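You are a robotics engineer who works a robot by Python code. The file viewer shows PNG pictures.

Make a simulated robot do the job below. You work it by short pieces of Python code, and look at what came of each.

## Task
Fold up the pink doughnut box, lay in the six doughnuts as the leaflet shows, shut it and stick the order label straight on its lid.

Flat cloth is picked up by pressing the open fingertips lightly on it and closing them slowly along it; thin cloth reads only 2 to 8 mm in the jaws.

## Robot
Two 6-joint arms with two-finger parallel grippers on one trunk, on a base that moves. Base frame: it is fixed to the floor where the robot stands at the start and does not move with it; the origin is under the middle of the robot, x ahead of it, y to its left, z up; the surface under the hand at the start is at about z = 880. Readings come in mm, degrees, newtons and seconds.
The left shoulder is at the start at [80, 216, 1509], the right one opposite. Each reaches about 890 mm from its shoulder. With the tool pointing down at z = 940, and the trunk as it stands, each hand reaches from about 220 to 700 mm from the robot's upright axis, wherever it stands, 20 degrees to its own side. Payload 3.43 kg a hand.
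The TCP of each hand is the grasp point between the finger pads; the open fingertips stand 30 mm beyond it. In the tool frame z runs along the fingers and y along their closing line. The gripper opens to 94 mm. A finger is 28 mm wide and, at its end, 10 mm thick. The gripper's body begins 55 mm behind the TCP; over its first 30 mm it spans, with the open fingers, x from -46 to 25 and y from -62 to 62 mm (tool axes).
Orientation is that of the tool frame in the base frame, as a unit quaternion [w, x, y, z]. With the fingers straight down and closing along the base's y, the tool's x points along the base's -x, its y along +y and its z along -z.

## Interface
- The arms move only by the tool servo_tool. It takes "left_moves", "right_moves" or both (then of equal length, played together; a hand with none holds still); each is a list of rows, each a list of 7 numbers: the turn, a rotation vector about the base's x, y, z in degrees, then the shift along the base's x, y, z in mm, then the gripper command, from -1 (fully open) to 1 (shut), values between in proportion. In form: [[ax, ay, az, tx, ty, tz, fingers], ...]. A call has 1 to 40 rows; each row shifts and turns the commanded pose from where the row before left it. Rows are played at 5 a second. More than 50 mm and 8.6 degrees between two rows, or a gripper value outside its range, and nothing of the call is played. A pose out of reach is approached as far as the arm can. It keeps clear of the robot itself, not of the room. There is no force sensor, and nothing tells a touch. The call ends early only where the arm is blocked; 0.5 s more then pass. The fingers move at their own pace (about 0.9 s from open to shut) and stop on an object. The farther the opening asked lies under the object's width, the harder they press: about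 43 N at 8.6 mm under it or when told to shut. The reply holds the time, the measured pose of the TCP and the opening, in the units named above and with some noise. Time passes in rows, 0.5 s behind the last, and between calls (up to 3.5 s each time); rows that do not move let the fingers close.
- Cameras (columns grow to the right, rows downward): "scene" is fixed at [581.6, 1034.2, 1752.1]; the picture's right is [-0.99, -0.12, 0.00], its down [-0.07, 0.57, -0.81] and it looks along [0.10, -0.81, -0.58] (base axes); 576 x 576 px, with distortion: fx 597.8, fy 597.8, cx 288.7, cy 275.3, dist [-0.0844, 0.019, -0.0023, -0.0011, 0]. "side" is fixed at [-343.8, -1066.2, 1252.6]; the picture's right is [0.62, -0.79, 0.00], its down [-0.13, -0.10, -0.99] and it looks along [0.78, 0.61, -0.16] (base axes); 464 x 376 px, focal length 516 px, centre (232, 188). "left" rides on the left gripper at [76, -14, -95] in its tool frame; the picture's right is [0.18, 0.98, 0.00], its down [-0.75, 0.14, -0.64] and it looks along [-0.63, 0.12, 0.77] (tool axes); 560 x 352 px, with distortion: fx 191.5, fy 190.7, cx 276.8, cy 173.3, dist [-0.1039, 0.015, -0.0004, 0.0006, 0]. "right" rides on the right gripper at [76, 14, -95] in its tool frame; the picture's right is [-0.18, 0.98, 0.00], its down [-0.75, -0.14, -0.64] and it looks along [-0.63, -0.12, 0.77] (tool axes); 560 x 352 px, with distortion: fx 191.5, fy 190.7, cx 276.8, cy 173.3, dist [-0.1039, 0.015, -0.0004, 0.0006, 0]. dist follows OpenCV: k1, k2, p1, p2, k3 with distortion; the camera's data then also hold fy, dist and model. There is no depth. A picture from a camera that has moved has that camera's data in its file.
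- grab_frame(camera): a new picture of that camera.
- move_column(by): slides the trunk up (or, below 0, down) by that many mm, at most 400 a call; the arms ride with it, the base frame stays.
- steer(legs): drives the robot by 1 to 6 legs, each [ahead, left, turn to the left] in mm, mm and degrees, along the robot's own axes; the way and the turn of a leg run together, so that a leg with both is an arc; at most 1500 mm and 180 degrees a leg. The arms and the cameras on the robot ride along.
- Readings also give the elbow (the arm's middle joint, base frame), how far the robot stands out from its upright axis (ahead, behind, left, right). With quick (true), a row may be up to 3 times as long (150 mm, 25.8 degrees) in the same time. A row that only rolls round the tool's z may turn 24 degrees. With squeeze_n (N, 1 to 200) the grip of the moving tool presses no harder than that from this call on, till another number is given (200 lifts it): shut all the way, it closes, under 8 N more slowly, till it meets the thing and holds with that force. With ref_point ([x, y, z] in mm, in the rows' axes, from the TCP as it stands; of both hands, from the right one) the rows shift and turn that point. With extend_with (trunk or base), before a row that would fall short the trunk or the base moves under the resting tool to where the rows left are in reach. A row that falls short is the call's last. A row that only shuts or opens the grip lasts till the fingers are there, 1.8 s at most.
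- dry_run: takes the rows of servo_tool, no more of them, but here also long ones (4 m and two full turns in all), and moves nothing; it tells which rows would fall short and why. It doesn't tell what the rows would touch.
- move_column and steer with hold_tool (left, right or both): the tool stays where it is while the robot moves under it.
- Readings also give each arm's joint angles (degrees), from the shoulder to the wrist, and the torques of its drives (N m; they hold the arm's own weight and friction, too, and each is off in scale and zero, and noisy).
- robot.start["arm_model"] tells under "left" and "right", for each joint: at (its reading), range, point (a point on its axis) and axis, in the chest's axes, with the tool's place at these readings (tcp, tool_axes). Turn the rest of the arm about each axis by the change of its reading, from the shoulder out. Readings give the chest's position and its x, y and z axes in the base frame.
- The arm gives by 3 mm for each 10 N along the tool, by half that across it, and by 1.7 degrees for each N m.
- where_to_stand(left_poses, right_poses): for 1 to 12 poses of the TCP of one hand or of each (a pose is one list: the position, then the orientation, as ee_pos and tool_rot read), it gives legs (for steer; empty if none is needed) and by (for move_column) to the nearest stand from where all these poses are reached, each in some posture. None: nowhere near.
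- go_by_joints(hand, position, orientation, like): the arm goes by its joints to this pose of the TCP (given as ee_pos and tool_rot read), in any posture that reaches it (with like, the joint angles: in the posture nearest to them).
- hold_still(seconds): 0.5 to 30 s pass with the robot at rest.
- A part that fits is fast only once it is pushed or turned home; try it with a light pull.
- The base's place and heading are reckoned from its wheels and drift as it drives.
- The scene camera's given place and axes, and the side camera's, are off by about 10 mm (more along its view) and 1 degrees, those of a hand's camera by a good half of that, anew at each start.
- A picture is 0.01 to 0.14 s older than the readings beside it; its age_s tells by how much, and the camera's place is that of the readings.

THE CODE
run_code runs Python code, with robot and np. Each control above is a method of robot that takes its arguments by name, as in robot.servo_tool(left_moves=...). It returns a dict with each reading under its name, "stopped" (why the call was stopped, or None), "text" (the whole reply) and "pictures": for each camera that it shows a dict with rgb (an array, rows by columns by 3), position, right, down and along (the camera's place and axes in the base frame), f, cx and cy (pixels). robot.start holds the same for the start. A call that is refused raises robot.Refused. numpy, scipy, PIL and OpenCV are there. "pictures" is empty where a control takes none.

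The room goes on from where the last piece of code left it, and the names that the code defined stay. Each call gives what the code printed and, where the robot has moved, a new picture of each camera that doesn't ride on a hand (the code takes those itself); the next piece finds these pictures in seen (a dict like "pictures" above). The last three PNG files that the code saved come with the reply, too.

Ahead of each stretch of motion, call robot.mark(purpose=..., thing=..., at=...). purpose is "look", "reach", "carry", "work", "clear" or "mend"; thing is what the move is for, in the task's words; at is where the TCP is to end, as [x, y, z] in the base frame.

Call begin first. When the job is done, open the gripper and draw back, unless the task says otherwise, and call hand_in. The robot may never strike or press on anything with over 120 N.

Request:
begin()

```text
The code runs in /workdir/runs/start0.
t: 0.0
left_ee_pos: [539.2, 38.5, 1092.1]
left_tool_rot: [0.0, 0.0, 1.0, 0.0]
left_gripper_width: 94.0
left_joint angles: [-21.0, 25.2, 0.0, 89.9, 0.0, -115.1, 21.0]
left_joint torques: [-0.68, 12.56, -0.88, 7.12, -0.11, -0.03, -0.08]
left_elbow: [257.0, 145.8, 1195.5]
right_ee_pos: [460.1, -442.2, 999.4]
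right_tool_rot: [0.0, 0.0, 1.0, 0.0]
right_gripper_width: 94.3
right_joint angles: [30.8, 14.2, 0.0, 89.4, 0.0, -103.6, -30.8]
right_joint torques: [-0.75, 11.97, -0.47, 5.38, -0.11, -0.18, 0.06]
right_elbow: [187.2, -278.4, 1166.6]
trunk travel left (down, up): [-840.0, 0.0]
robot x, y, heading: [-1.1, -2.6, -0.1]
stands out: [589.0, 332.0, 306.0, 504.0]
chest position: [0.4, -0.8, 1508.0]
chest axes: [[1.0, 0.0, -0.0002], [0.0, 1.0, 0.0001], [0.0002, -0.0001, 1.0]]
at 0 s; pictures: scene, side
```

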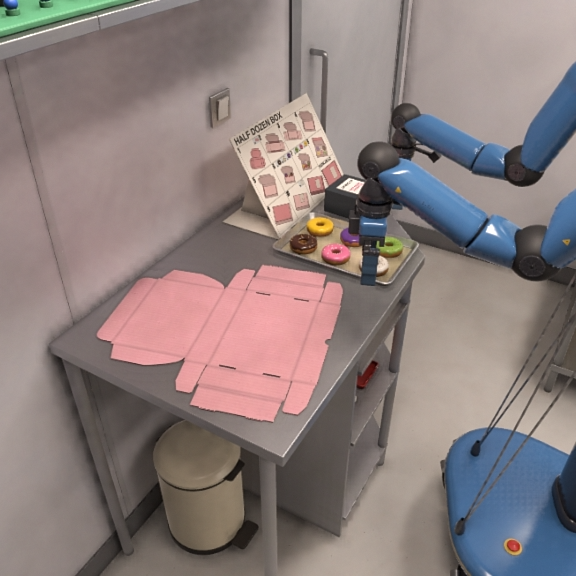

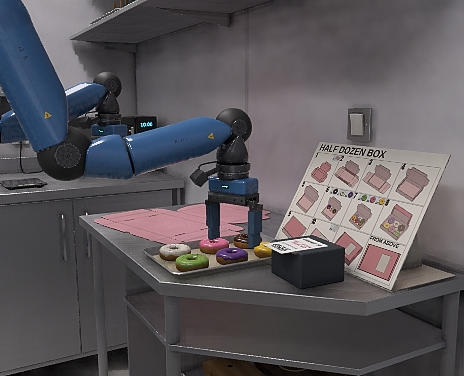

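```python
from PIL import Image
import cv2, json
print(robot.start.keys())
print(robot.start['arm_model'])
P={}
for c in ['left','right','scene','side']:
    r=robot.grab_frame(camera=c)
    P[c]=r['pictures'][c]
    print(c,{k:v for k,v in P[c].items() if k!='rgb'})
def up(a,s,name):
    Image.fromarray(a).resize((int(a.shape[1]*s),int(a.shape[0]*s)),Image.LANCZOS).save(name)
up(P['left']['rgb'],2,'l.png');up(P['right']['rgb'],2,'r.png');up(P['scene']['rgb'][70:450,40:440],3,'s.png')
```

```text
dict_keys(['stopped', 'text', 't', 'left_ee_pos', 'left_tool_rot', 'left_gripper_width', 'left_joint angles', 'left_joint torques', 'left_elbow', 'right_ee_pos', 'right_tool_rot', 'right_gripper_width', 'right_joint angles', 'right_joint torques', 'right_elbow', 'trunk travel left (down, up)', 'robot x, y, heading', 'stands out', 'chest position', 'chest axes', 'pictures', 'arm_model'])
{'left': {'at': [-21.03, 25.17, 0.0, 89.92, 0.0, -115.09, 21.03], 'range': [[-107.0, 107.0], [-66.0, 124.0], [0.0, 0.0], [2.0, 147.0], [-164.0, 164.0], [-115.0, 115.0], [-172.0, 172.0]], 'point': [[79.6, 215.8, 102.1], [79.6, 215.8, 0.2], [122.8, 199.2, -98.2], [254.9, 148.4, -312.0], [355.4, 109.7, -302.4], [537.9, 39.6, -210.8], [538.0, 39.6, -280.8]], 'axis': [[-0.0002, 0.0001, 1.0], [-0.3588, -0.9334, 0.0], [0.0, 0.0, 0.0], [-0.3588, -0.9334, 0.0], [-0.8452, 0.3249, -0.4243], [-0.3588, -0.9334, 0.0], [-0.0002, 0.0, 1.0]], 'slides': [False, False, False, False, False, False, False], 'tcp': [538.0, 39.6, -415.8], 'tool_axes': [[-1.0, 0.0, -0.0002], [0.0, 1.0, 0.0], [0.0002, 0.0, -1.0]]}, 'right': {'at': [30.81, 14.22, 0.0, 89.37, 0.0, -103.58, -30.81], 'range': [[-107.0, 107.0], [-66.0, 124.0], [0.0, 0.0], [2.0, 147.0], [-164.0, 164.0], [-115.0, 115.0], [-172.0, 172.0]], 'point': [[79.6, -215.5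, 102.1], [79.6, -215.5, 0.2], [102.6, -229.2, -105.1], [187.0, -279.5, -342.0], [279.3, -334.5, -354.0], [459.6, -442.0, -303.3], [459.6, -442.1, -373.3]], 'axis': [[0.0002, -0.0001, -1.0], [-0.5122, -0.8589, 0.0], [0.0, 0.0, 0.0], [-0.5122, -0.8589, 0.0], [0.8348, -0.4978, 0.2352], [-0.5122, -0.8589, 0.0], [0.0003, -0.0002, -1.0]], 'slides': [False, False, False, False, False, False, False], 'tcp': [459.6, -442.1, -508.3], 'tool_axes': [[-1.0, 0.0, -0.0003], [0.0, 1.0, -0.0002], [0.0003, -0.0002, -1.0]]}}
left {'position': array([ 462.5,   24.6, 1188. ]), 'right': array([-1.837e-01,  9.830e-01, -7.000e-04]), 'down': array([0.754 , 0.1415, 0.6414]), 'along': array([ 0.6307,  0.1173, -0.7671]), 'f': 191.5, 'cx': 276.8, 'cy': 173.3, 'fy': 190.7, 'dist': array([-0.1039,  0.015 , -0.0004,  0.0006,  0.    ]), 'model': 'radial', 'age_s': 0.017}
right {'position': array([ 384.7, -428.6, 1093.5]), 'right': array([1.846e-01, 9.828e-01, 6.000e-04]), 'down': array([ 0.754 , -0.1421,  0.6414]), 'along': array([ 0.6304, -0.118 , -0.7672]), 'f': 191.5, 'cx': 276.8, 'cy': 173.3, 'fy': 190.7, 'dist': array([-0.1039,  0.015 , -0.0004,  0.0006,  0.    ]), 'model': 'radial', 'age_s': 0.04}
scene {'position': array([ 581.6, 1034.2, 1752.1]), 'right': array([-0.9922, -0.1245,  0.    ]), 'down': array([-0.0721,  0.5749, -0.815 ]), 'along': array([ 0.1014, -0.8087, -0.5794]), 'f': 597.8, 'cx': 288.7, 'cy': 275.3, 'fy': 597.8, 'dist': array([-0.0844,  0.019 , -0.0023, -0.0011,  0.    ]), 'model': 'radial', 'age_s': 0.066}
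side {'position': array([ -343.8, -1066.2,  1252.6]), 'right': array([ 0.6186, -0.7857,  0.    ]), 'down': array([-0.1292, -0.1017, -0.9864]), 'along': array([ 0.775 ,  0.6102, -0.1644]), 'f': 516.5, 'cx': 232.0, 'cy': 188.0, 'age_s': 0.083}
at 0 s; pictures: l.png, r.png, s.png
```

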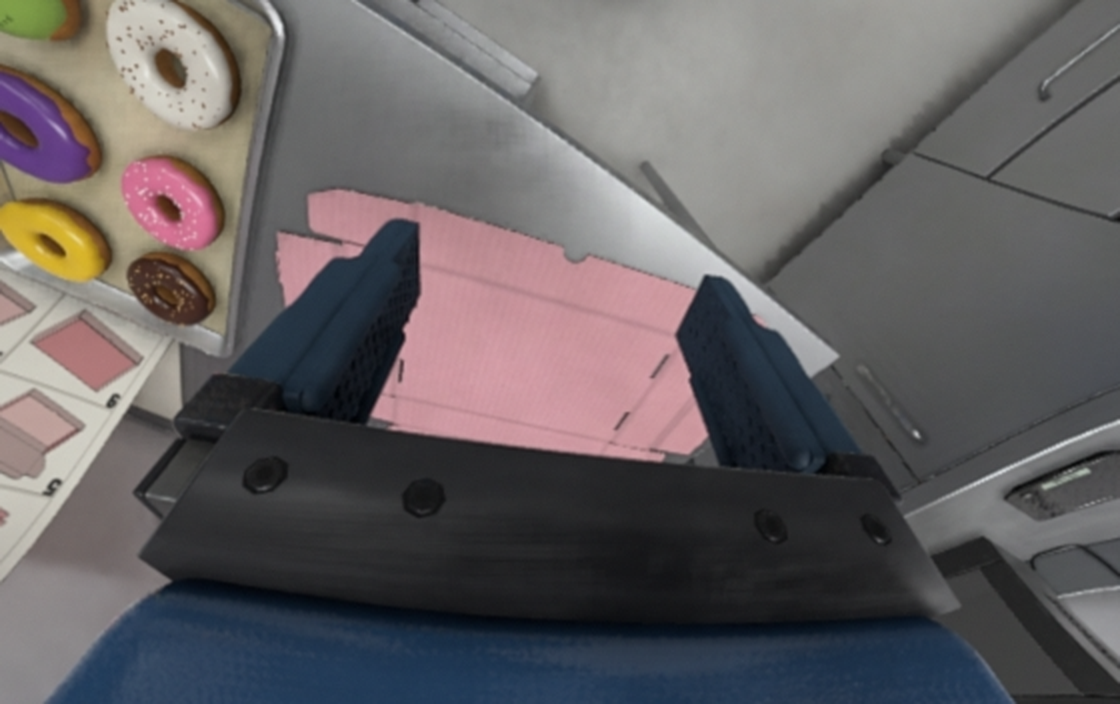

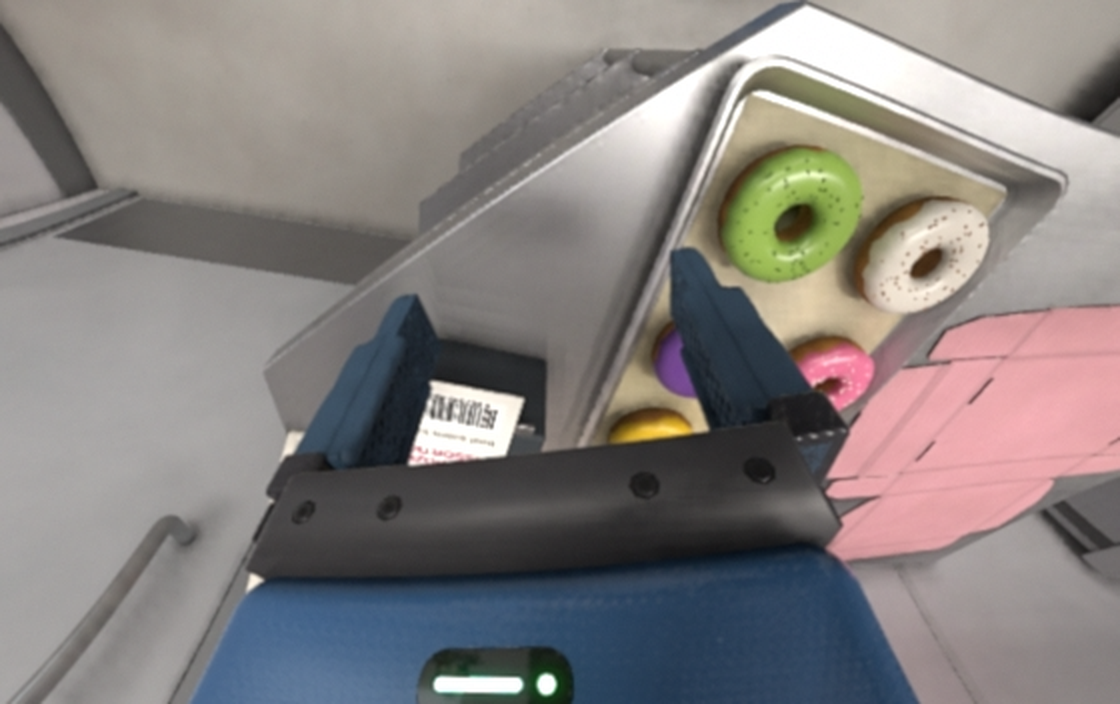

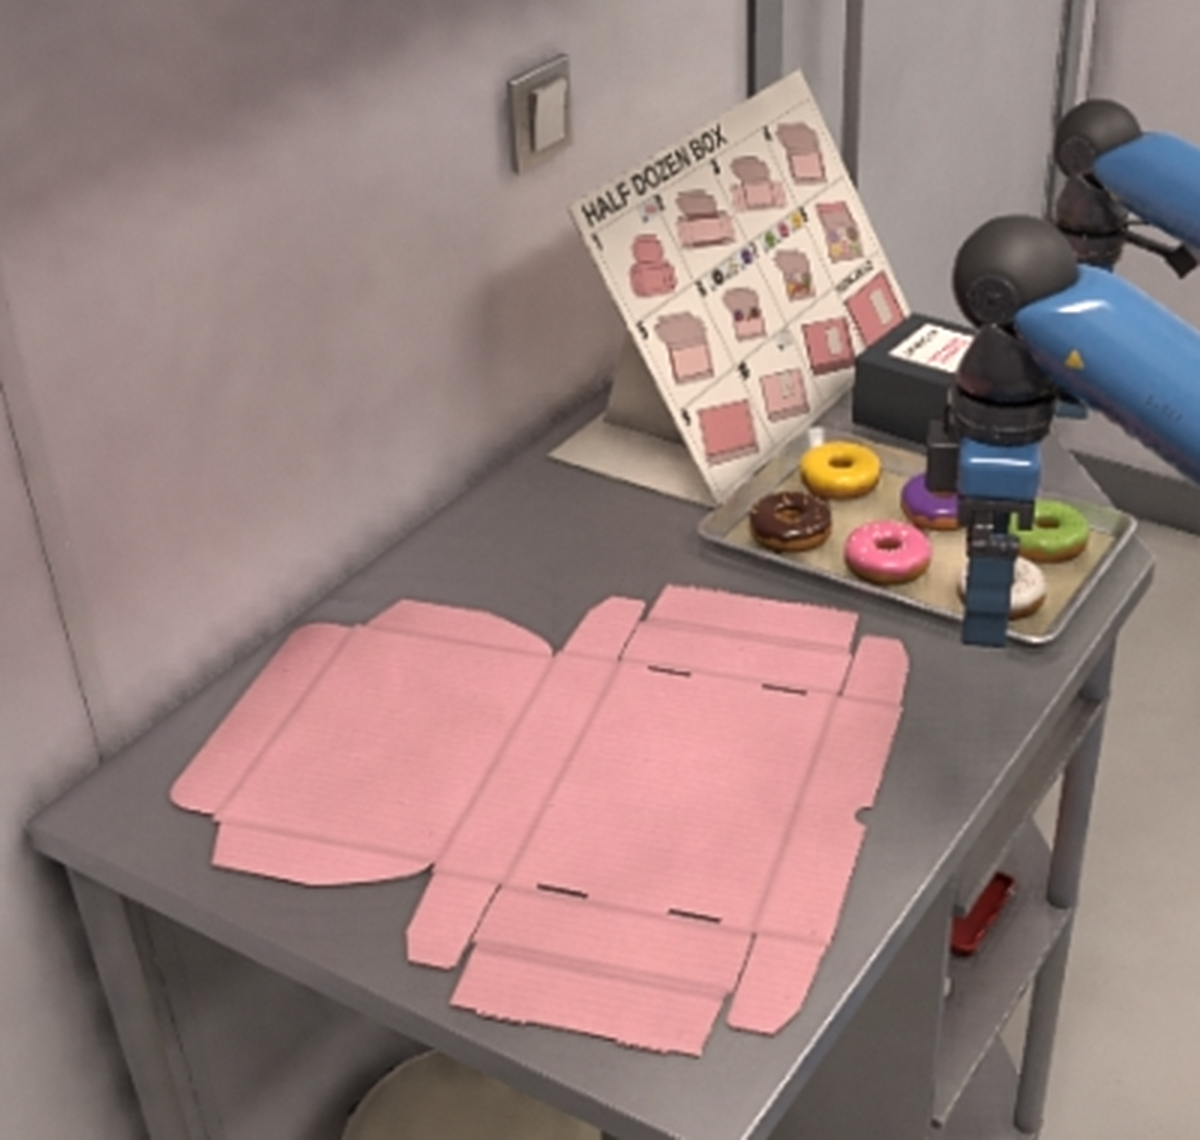

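```python
def avg(c,n=8):
    ps=[robot.grab_frame(camera=c)['pictures'][c] for i in range(n)]
    p=dict(ps[-1]); p['rgb']=np.mean([q['rgb'].astype(float) for q in ps],0).clip(0,255).astype(np.uint8)
    for k in ['position','right','down','along']: p[k]=np.mean([q[k] for q in ps],0)
    return p
P={c:avg(c) for c in ['left','right','scene','side']}
print(robot.grab_frame(camera='scene')['t'])
up(P['side']['rgb'][130:310,260:464],6,'a.png')
up(P['scene']['rgb'][85:245,220:380],7,'b.png')
up(P['side']['rgb'][170:330,60:360],4,'c.png')
```

```text
Traceback (most recent call last):
  File "code2", line 8, in <module>
    print(robot.grab_frame(camera='scene')['t'])
          ~~~~~~~~~~~~~~~~~~~~~~~~~~~~~~~~^^^^^
KeyError: 't'
at 0 s; pictures: none, as the robot has not moved
```

```python
up(P['side']['rgb'][130:310,260:464],6,'a.png')
up(P['scene']['rgb'][85:245,220:380],7,'b.png')
up(P['side']['rgb'][170:330,60:360],4,'c.png')
```

```text
at 0 s; pictures: a.png, b.png, c.png
```

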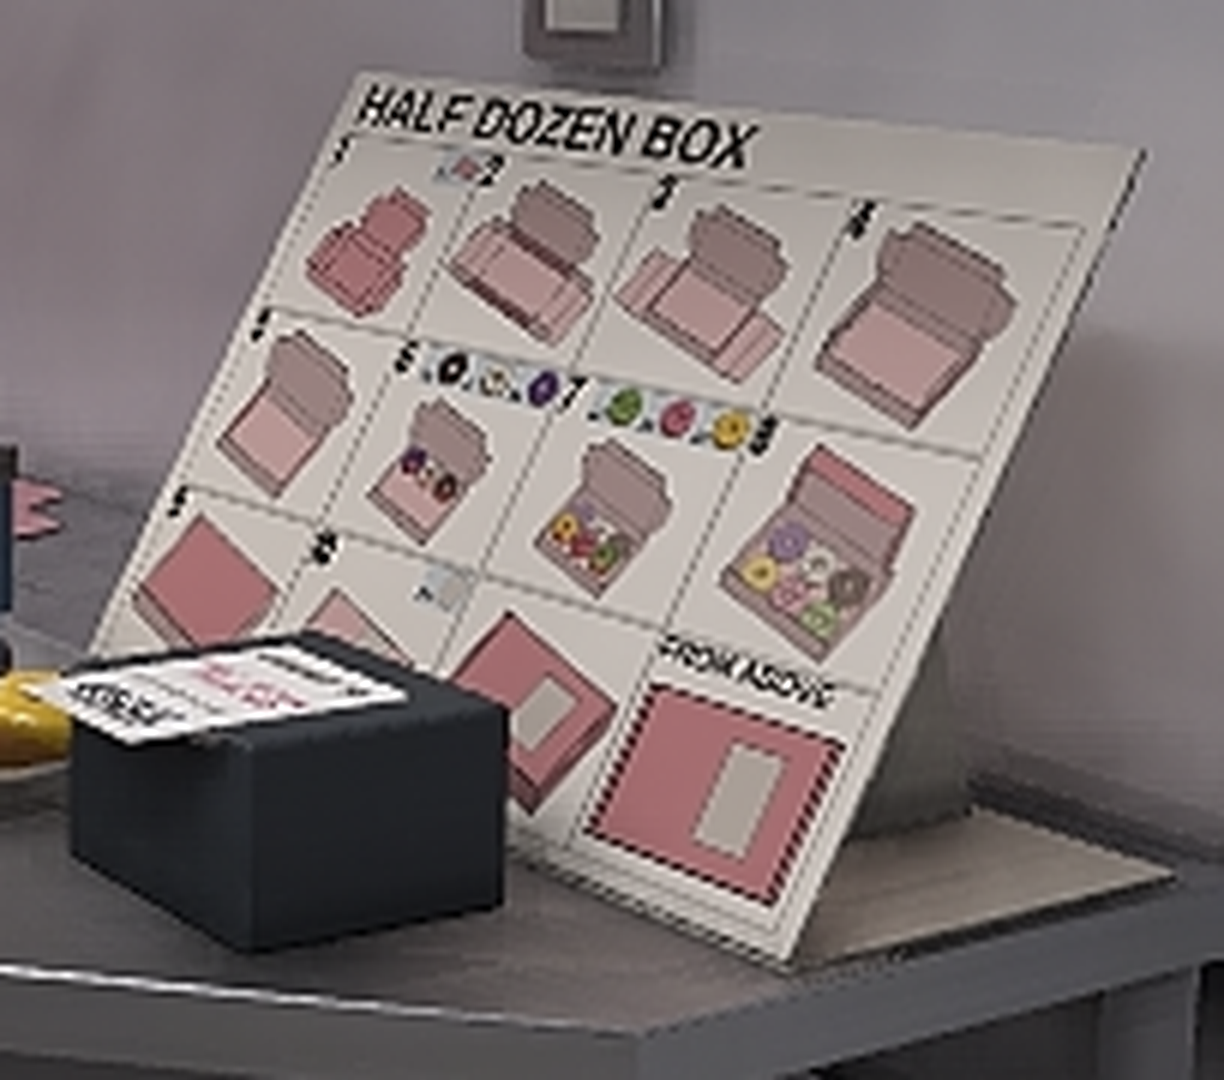

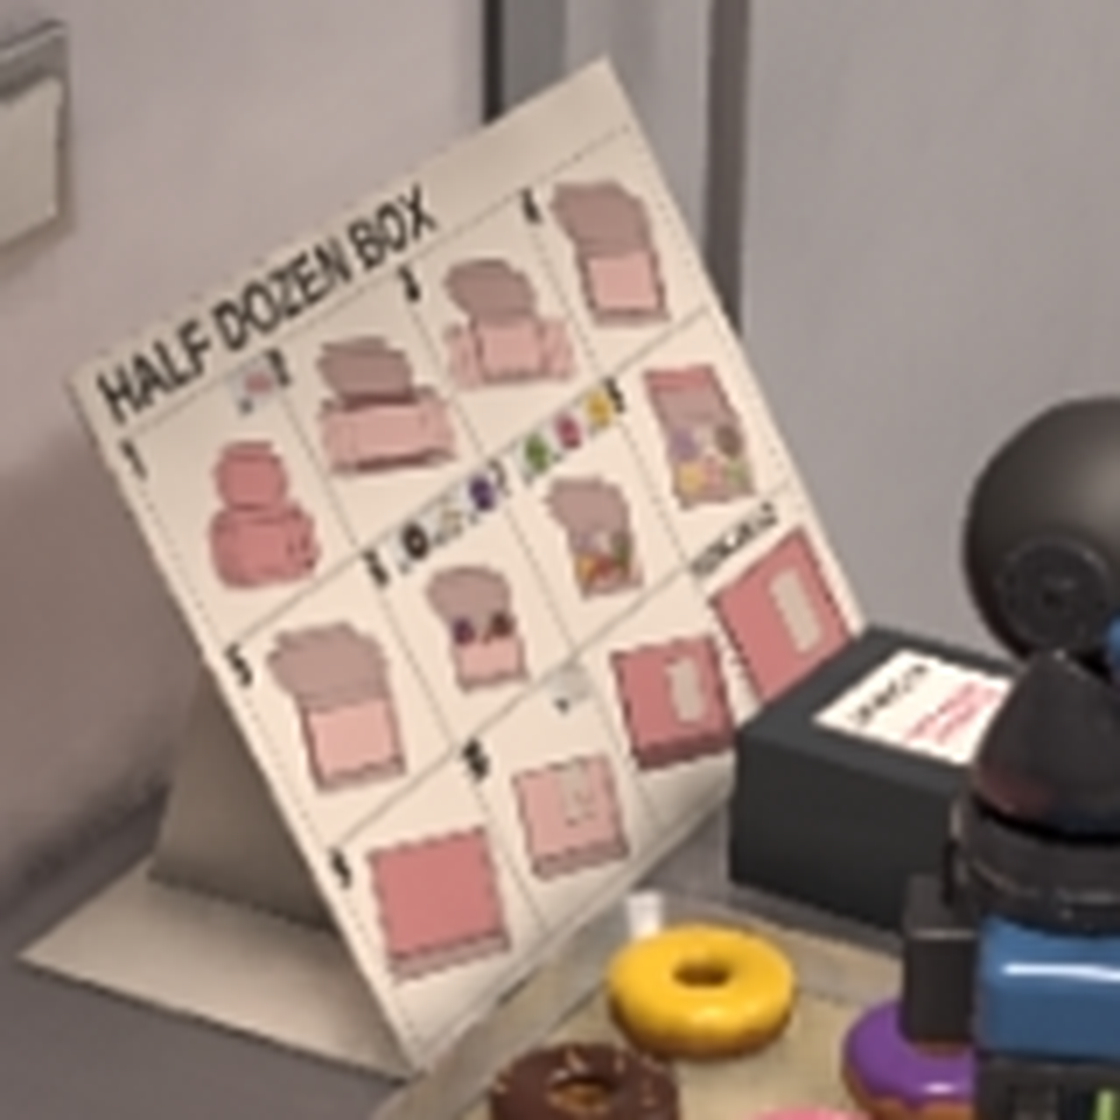

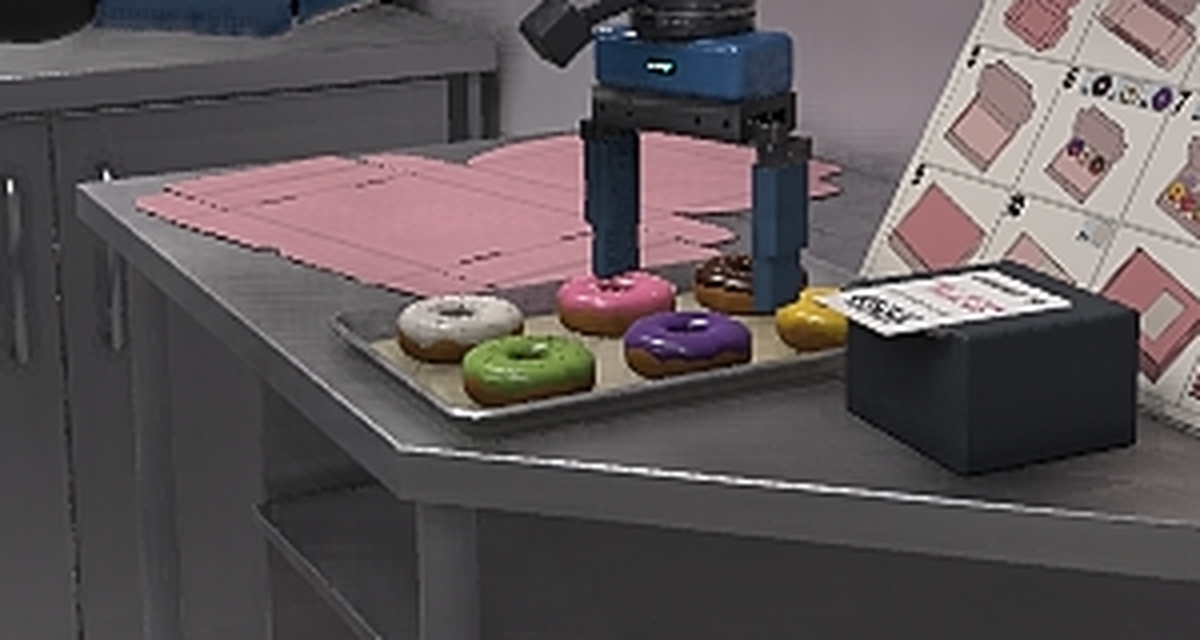

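```python
from scipy.spatial.transform import Rotation as Rot
def K(p): return np.array([[p['f'],0,p['cx']],[0,p.get('fy',p['f']),p['cy']],[0,0,1.]])
def D(p): return np.array(p.get('dist',np.zeros(5)),float)
def Rc(p):
    M=np.array([p['right'],p['down'],p['along']],float); u,s,v=np.linalg.svd(M); return u@v
def proj(p,X):
    X=np.asarray(X,float); sh=X.shape[:-1]
    Y=(X.reshape(-1,3)-p['position'])@Rc(p).T
    x=Y[:,0]/Y[:,2]; y=Y[:,1]/Y[:,2]; k1,k2,p1,p2,k3=D(p); r2=x*x+y*y
    f=1+k1*r2+k2*r2*r2+k3*r2**3
    xd=x*f+2*p1*x*y+p2*(r2+2*x*x); yd=y*f+p1*(r2+2*y*y)+2*p2*x*y
    k=K(p); uv=np.stack([k[0,0]*xd+k[0,2],k[1,1]*yd+k[1,2]],-1)
    uv[Y[:,2]<=1]=-1e4
    return uv.reshape(sh+(2,))
def ray(p,uv):
    k=K(p); xd=(uv[0]-k[0,2])/k[0,0]; yd=(uv[1]-k[1,2])/k[1,1]; x,y=xd,yd; k1,k2,p1,p2,k3=D(p)
    for i in range(50):
        r2=x*x+y*y; f=1+k1*r2+k2*r2*r2
        x=(xd-2*p1*x*y-p2*(r2+2*x*x))/f; y=(yd-p1*(r2+2*y*y)-2*p2*x*y)/f
    d=Rc(p).T@np.array([x,y,1]); return d/np.linalg.norm(d)
def onz(p,uv,z):
    d=ray(p,uv); return p['position']+d*(z-p['position'][2])/d[2]
def tri(obs):
    A=np.zeros((3,3));b=np.zeros(3)
    for p,uv in obs:
        d=ray(p,uv); M=np.eye(3)-np.outer(d,d); A+=M; b+=M@p['position']
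    X=np.linalg.solve(A,b)
    return X,[float(np.linalg.norm(np.cross(X-p['position'],ray(p,uv)))) for p,uv in obs]
def top(p,z,x0,x1,y0,y1,s=1.5,grid=50,name=None):
    xs=x1-np.arange(int((x1-x0)*s))/s; ys=y1-np.arange(int((y1-y0)*s))/s
    X,Y=np.meshgrid(xs,ys,indexing='ij'); uv=proj(p,np.stack([X,Y,np.full_like(X,z)],-1)).astype(np.float32)
    im=cv2.remap(p['rgb'],uv[...,0],uv[...,1],cv2.INTER_CUBIC)
    if grid:
        for x in range(int(np.ceil(x0/grid)*grid),x1,grid):
            for y in range(int(np.ceil(y0/grid)*grid),y1,grid):
                cv2.drawMarker(im,(int((y1-y)*s),int((x1-x)*s)),(0,255,255),cv2.MARKER_CROSS,7,1)
            cv2.putText(im,str(x),(0,int((x1-x)*s)),0,0.4,(255,255,0),1)
        for y in range(int(np.ceil(y0/grid)*grid),y1,grid): cv2.putText(im,str(y),(int((y1-y)*s)-12,12),0,0.4,(255,255,0),1)
    if name: Image.fromarray(im).save(name)
    return im
top(P['scene'],881,250,1150,-650,450,1.2,name='a.png')
src=np.float32([[357,72],[1143,150],[783,962],[40,742]])/6+[260,130]-0.42
H=cv2.getPerspectiveTransform(np.float32([[0,0],[1200,0],[1200,1000],[0,1000]]),np.float32(src))
Image.fromarray(cv2.warpPerspective(P['side']['rgb'],H,(1200,1000),flags=cv2.INTER_CUBIC|cv2.WARP_INVERSE_MAP)).save('b.png')
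src=np.float32([[66,376],[603,56],[905,720],[410,1066]])/7+[220,85]-0.43
H=cv2.getPerspectiveTransform(np.float32([[0,0],[1200,0],[1200,1000],[0,1000]]),np.float32(src))
Image.fromarray(cv2.warpPerspective(P['scene']['rgb'],H,(1200,1000),flags=cv2.INTER_CUBIC|cv2.WARP_INVERSE_MAP)).save('c.png')
```

```text
at 0 s; pictures: a.png, b.png, c.png
```

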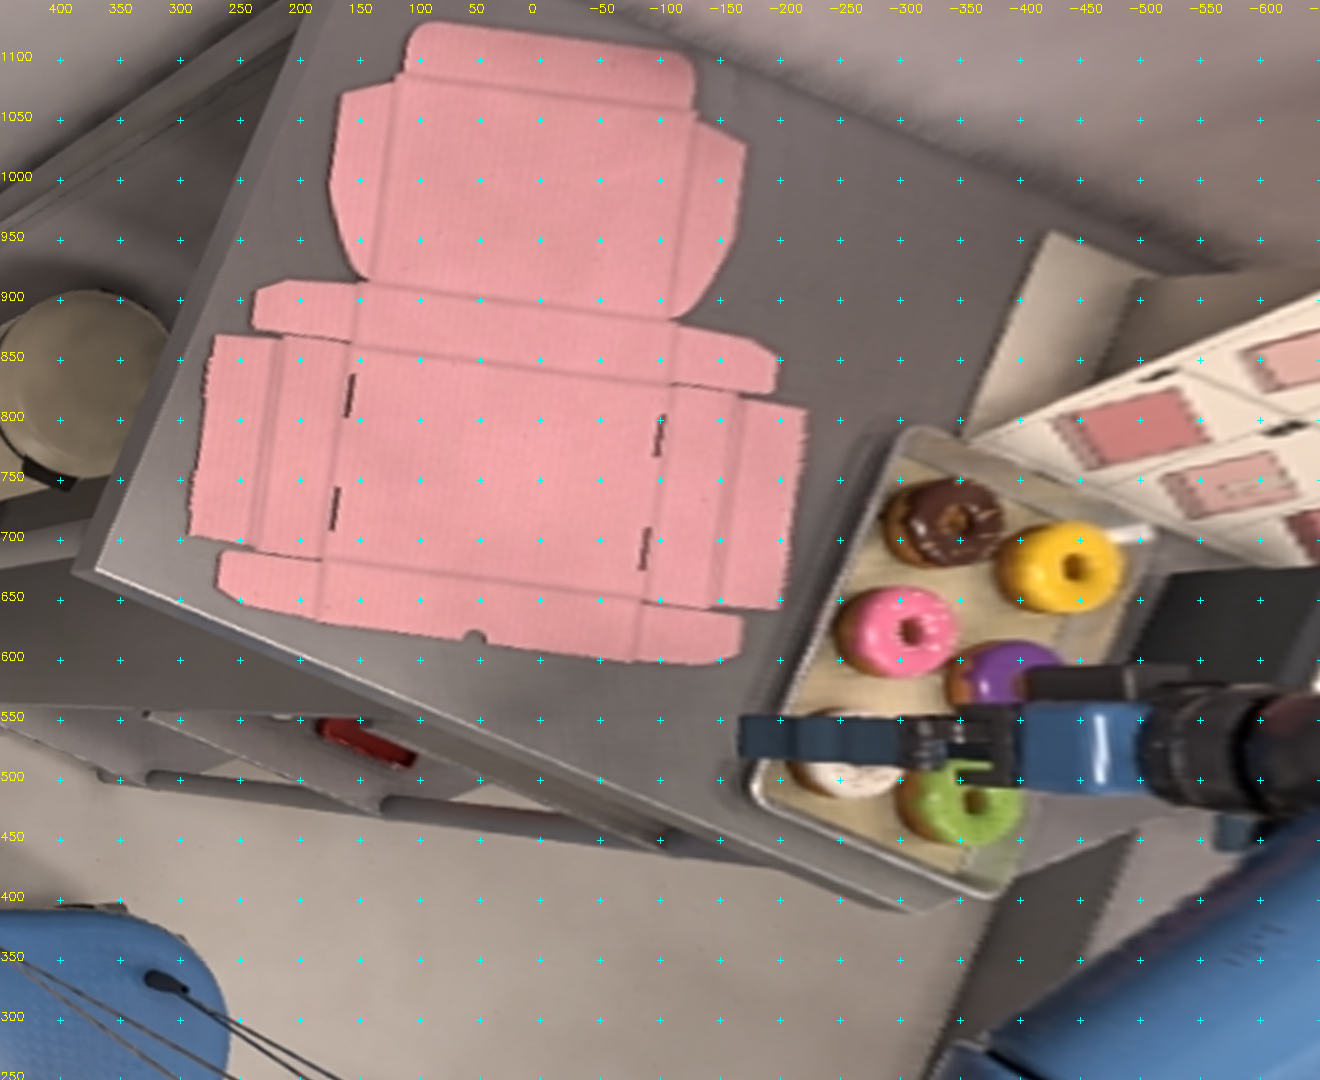

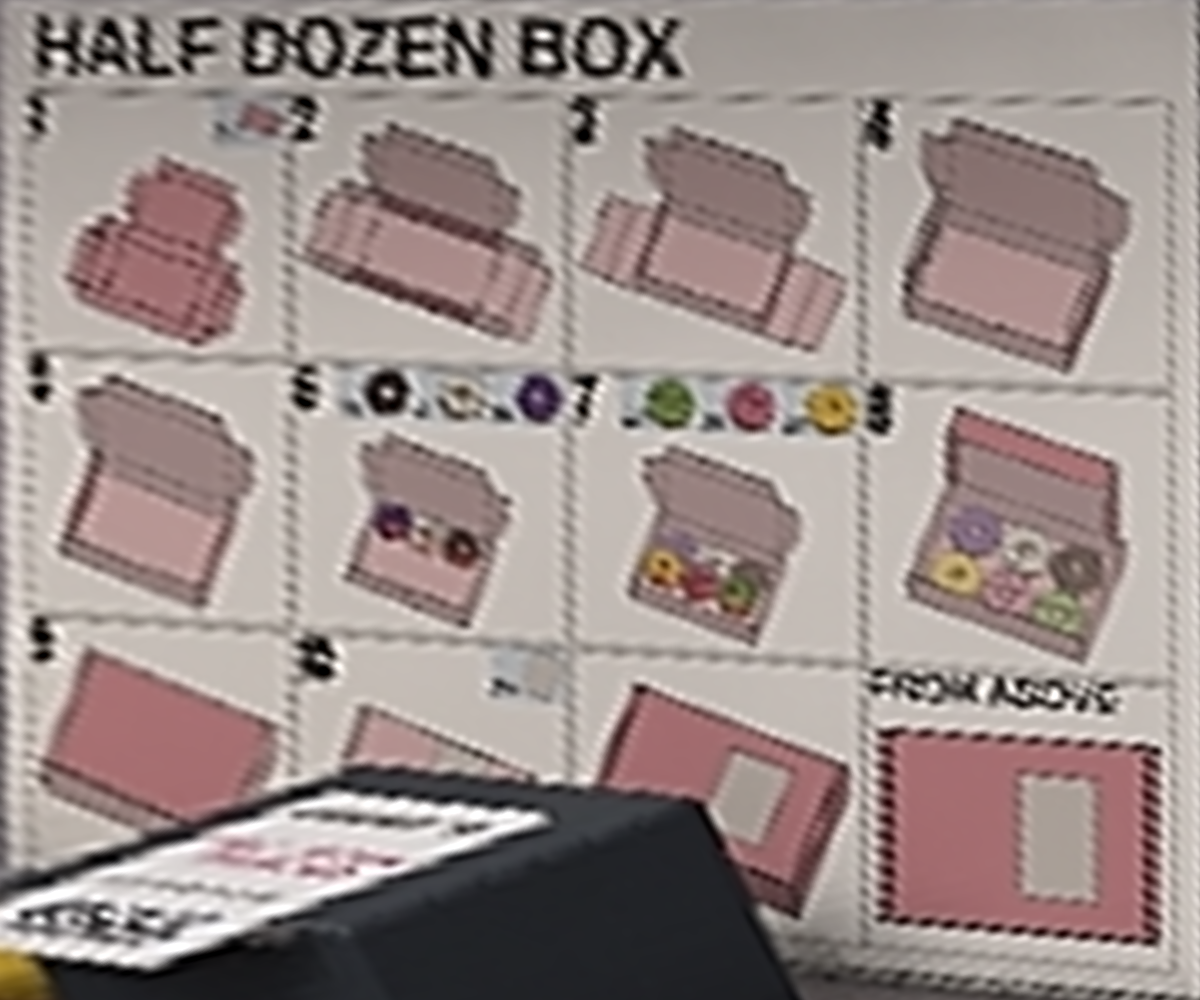

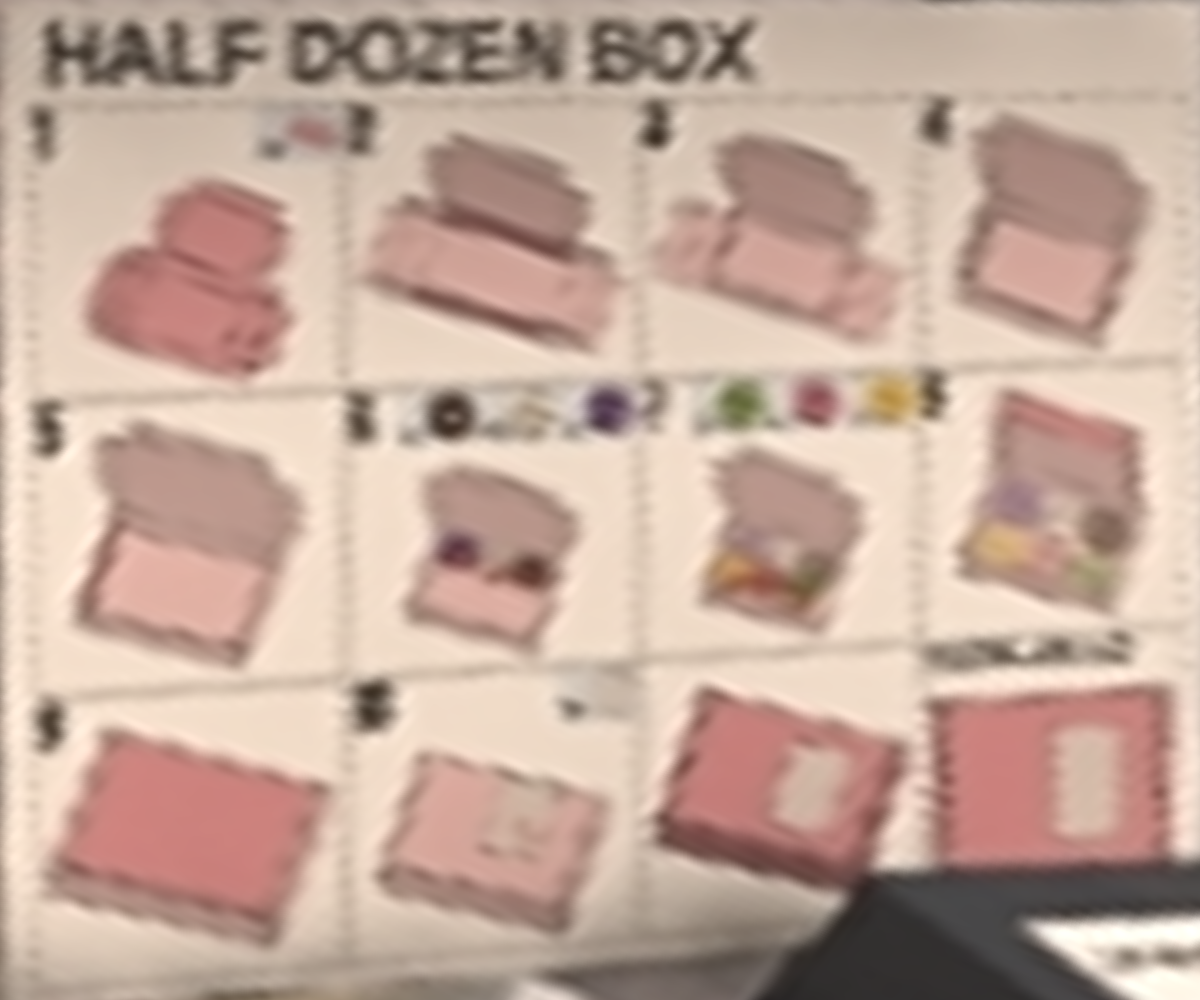

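```python
top(P['left'],881,400,950,-400,400,1.6,name='a.png')
up(P['scene']['rgb'][255:430,90:350],5,'b.png')
up(P['side']['rgb'][195:255,80:290],7,'c.png')
for uv in [(445,490),(452,447),(480,430),(460,560)]:
    print([onz(P['scene'],uv,z).round() for z in (100,200,300)])
for uv in [(283,457),(51,346),(424,258)]: print(onz(P['scene'],uv,880))
print('legs',onz(P['scene'],(128,553),0),onz(P['scene'],(381,463),0),onz(P['scene'],(341,535),0))
```

```text
[array([ 225., -153.,  100.]), array([246., -81., 200.]), array([268., -10., 300.])]
[array([ 187., -331.,  100.]), array([ 211., -248.,  200.]), array([ 235., -166.,  300.])]
[array([  81., -417.,  100.]), array([ 112., -330.,  200.]), array([ 142., -242.,  300.])]
[array([199.,  84., 100.]), array([222., 142., 200.]), array([245., 199., 300.])]
[674.88621058 370.86173612 880.        ]
[1215.80428695  146.88615661  880.        ]
[ 389.90096633 -305.23090857  880.        ]
legs [1197.3492882   129.76438894    0.        ] [ 421.32031034 -313.82024511    0.        ] [545.81117311 -18.29102903   0.        ]
at 0 s; pictures: a.png, b.png, c.png
```

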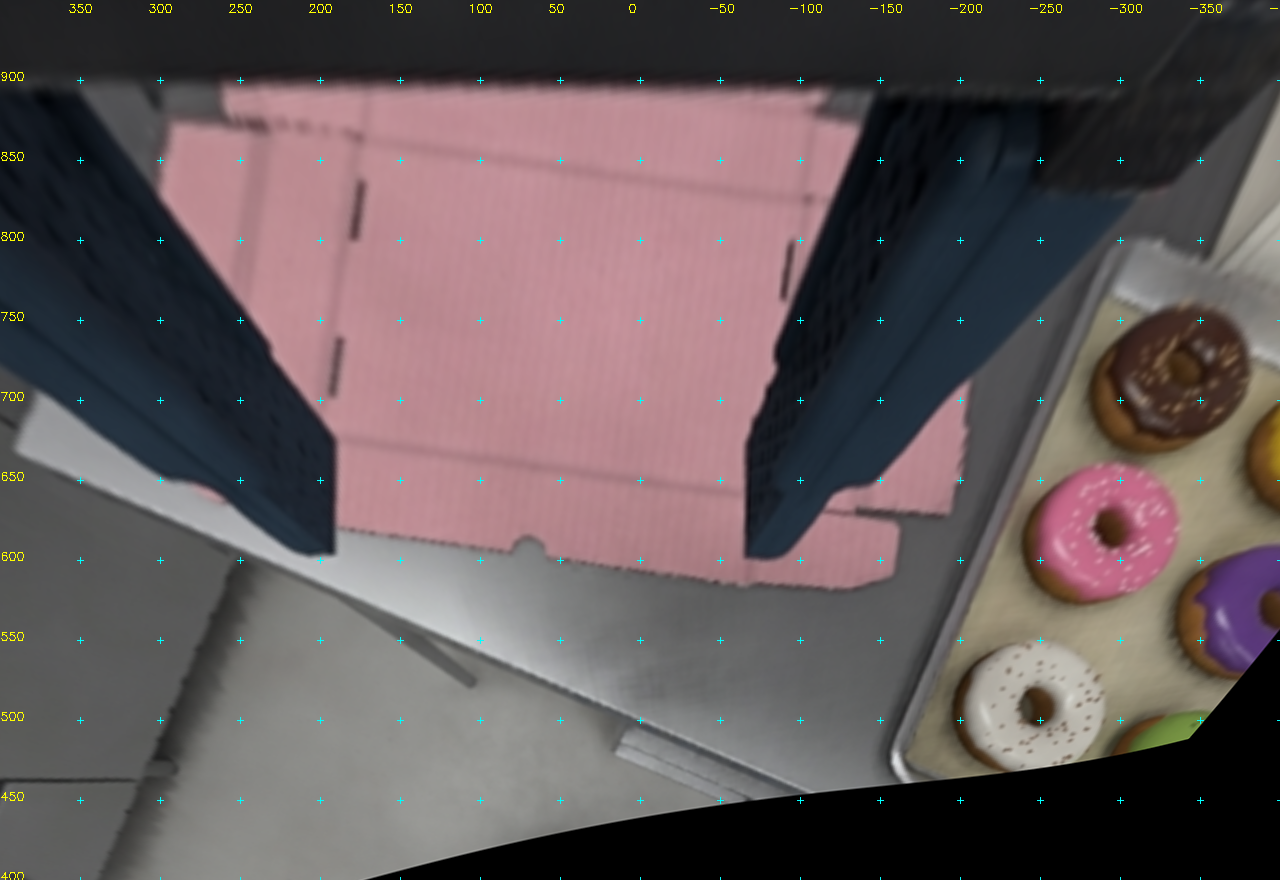

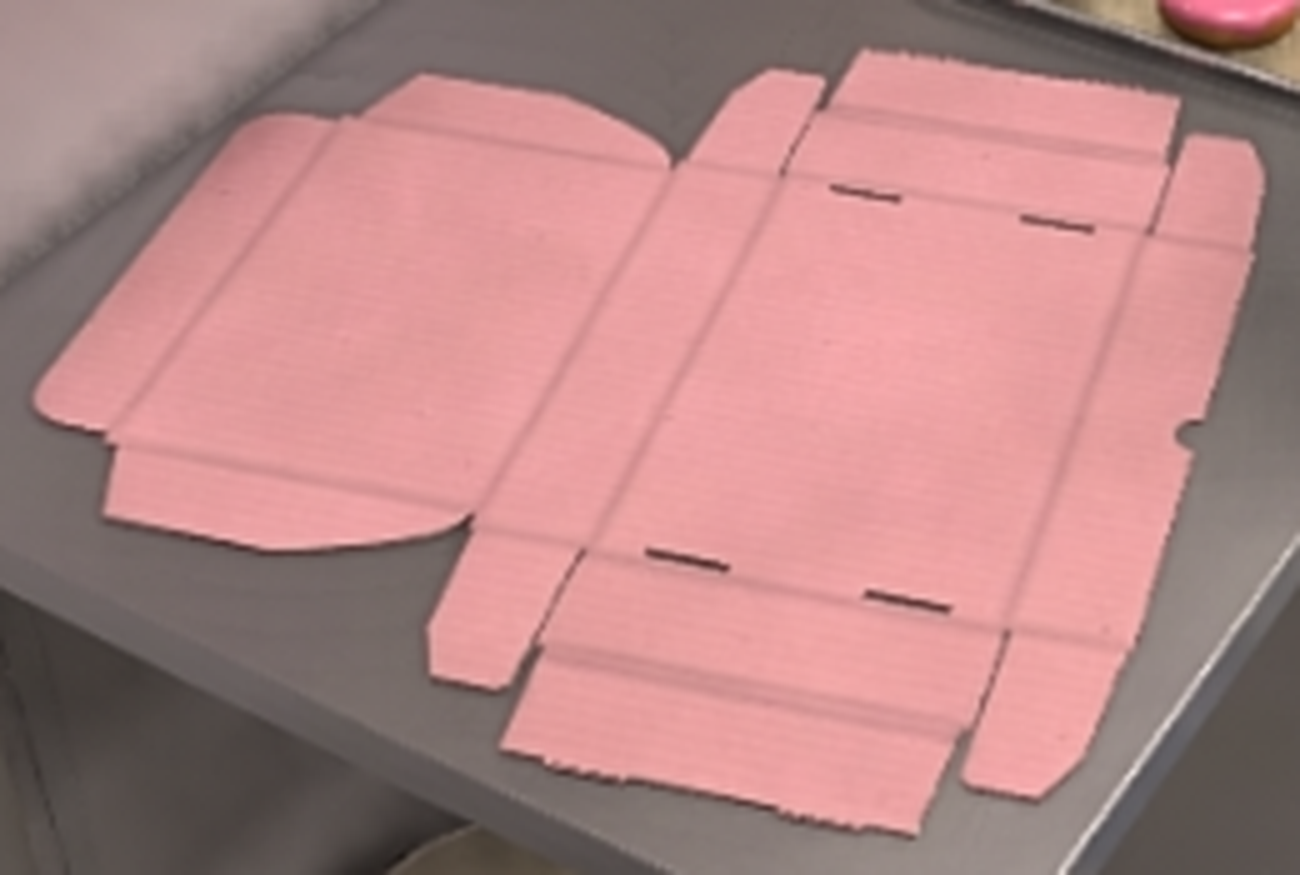

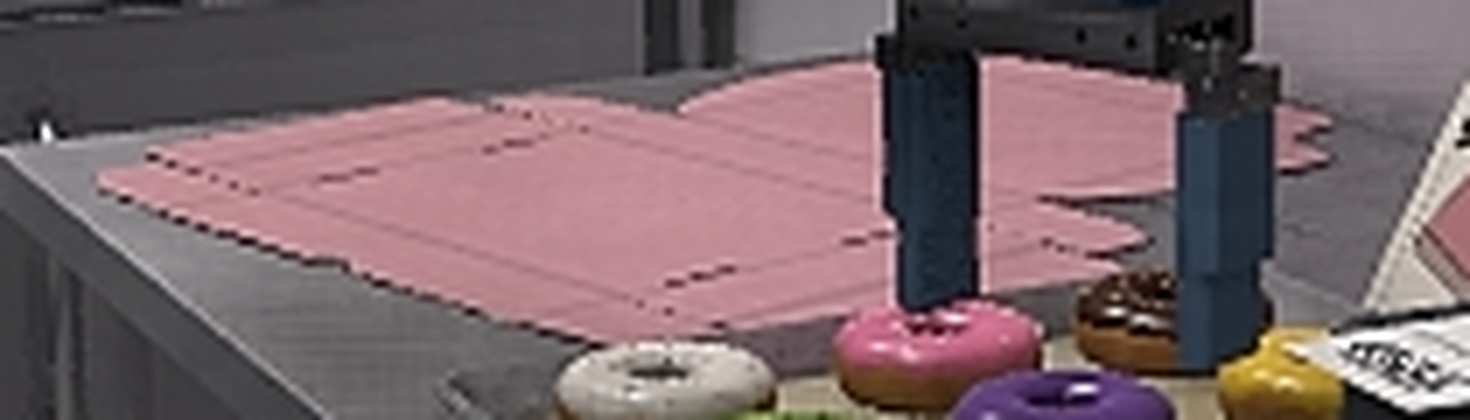

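```python
P0=P
def crop(p,u0,u1,v0,v1,s,name=None,step=10,pts=None,lines=None,gain=1.0):
    a=p['rgb'] if isinstance(p,dict) else p
    if gain!=1: a=(255*(a/255.)**(1/gain)).astype(np.uint8)
    im=cv2.resize(a[v0:v1,u0:u1],None,fx=s,fy=s,interpolation=cv2.INTER_CUBIC)
    f=lambda q:(int(round((q[0]-u0+.5)*s-.5)),int(round((q[1]-v0+.5)*s-.5)))
    if step:
        for u in range(-(-u0//step)*step,u1,step):
            cv2.putText(im,str(u),(f((u,v0))[0]-12,11),0,0.38,(255,255,0),1)
            for v in range(-(-v0//step)*step,v1,step): cv2.circle(im,f((u,v)),1,(0,255,255),-1)
        for v in range(-(-v0//step)*step,v1,step): cv2.putText(im,str(v),(0,f((u0,v))[1]+4),0,0.38,(255,255,0),1)
    if pts is not None:
        for q in pts:
            if abs(q[0])<5e3: cv2.drawMarker(im,f(q),(255,0,0),cv2.MARKER_CROSS,9,1)
    if lines is not None:
        for L in lines:
            for q,r in zip(L[:-1],L[1:]):
                if max(abs(q[0]),abs(r[0]),abs(q[1]),abs(r[1]))<2e3: cv2.line(im,f(q),f(r),(0,255,0),1,cv2.LINE_AA)
    if name: Image.fromarray(im).save(name)
    return im
crop(P['left'],120,430,80,240,5,'a.png',gain=1.4)
crop(P['right'],170,560,0,290,4,'b.png',gain=1.3)
crop(P['side'],190,290,165,255,11,'c.png',gain=1.5)
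```

```text
at 0 s; pictures: a.png, b.png, c.png
```

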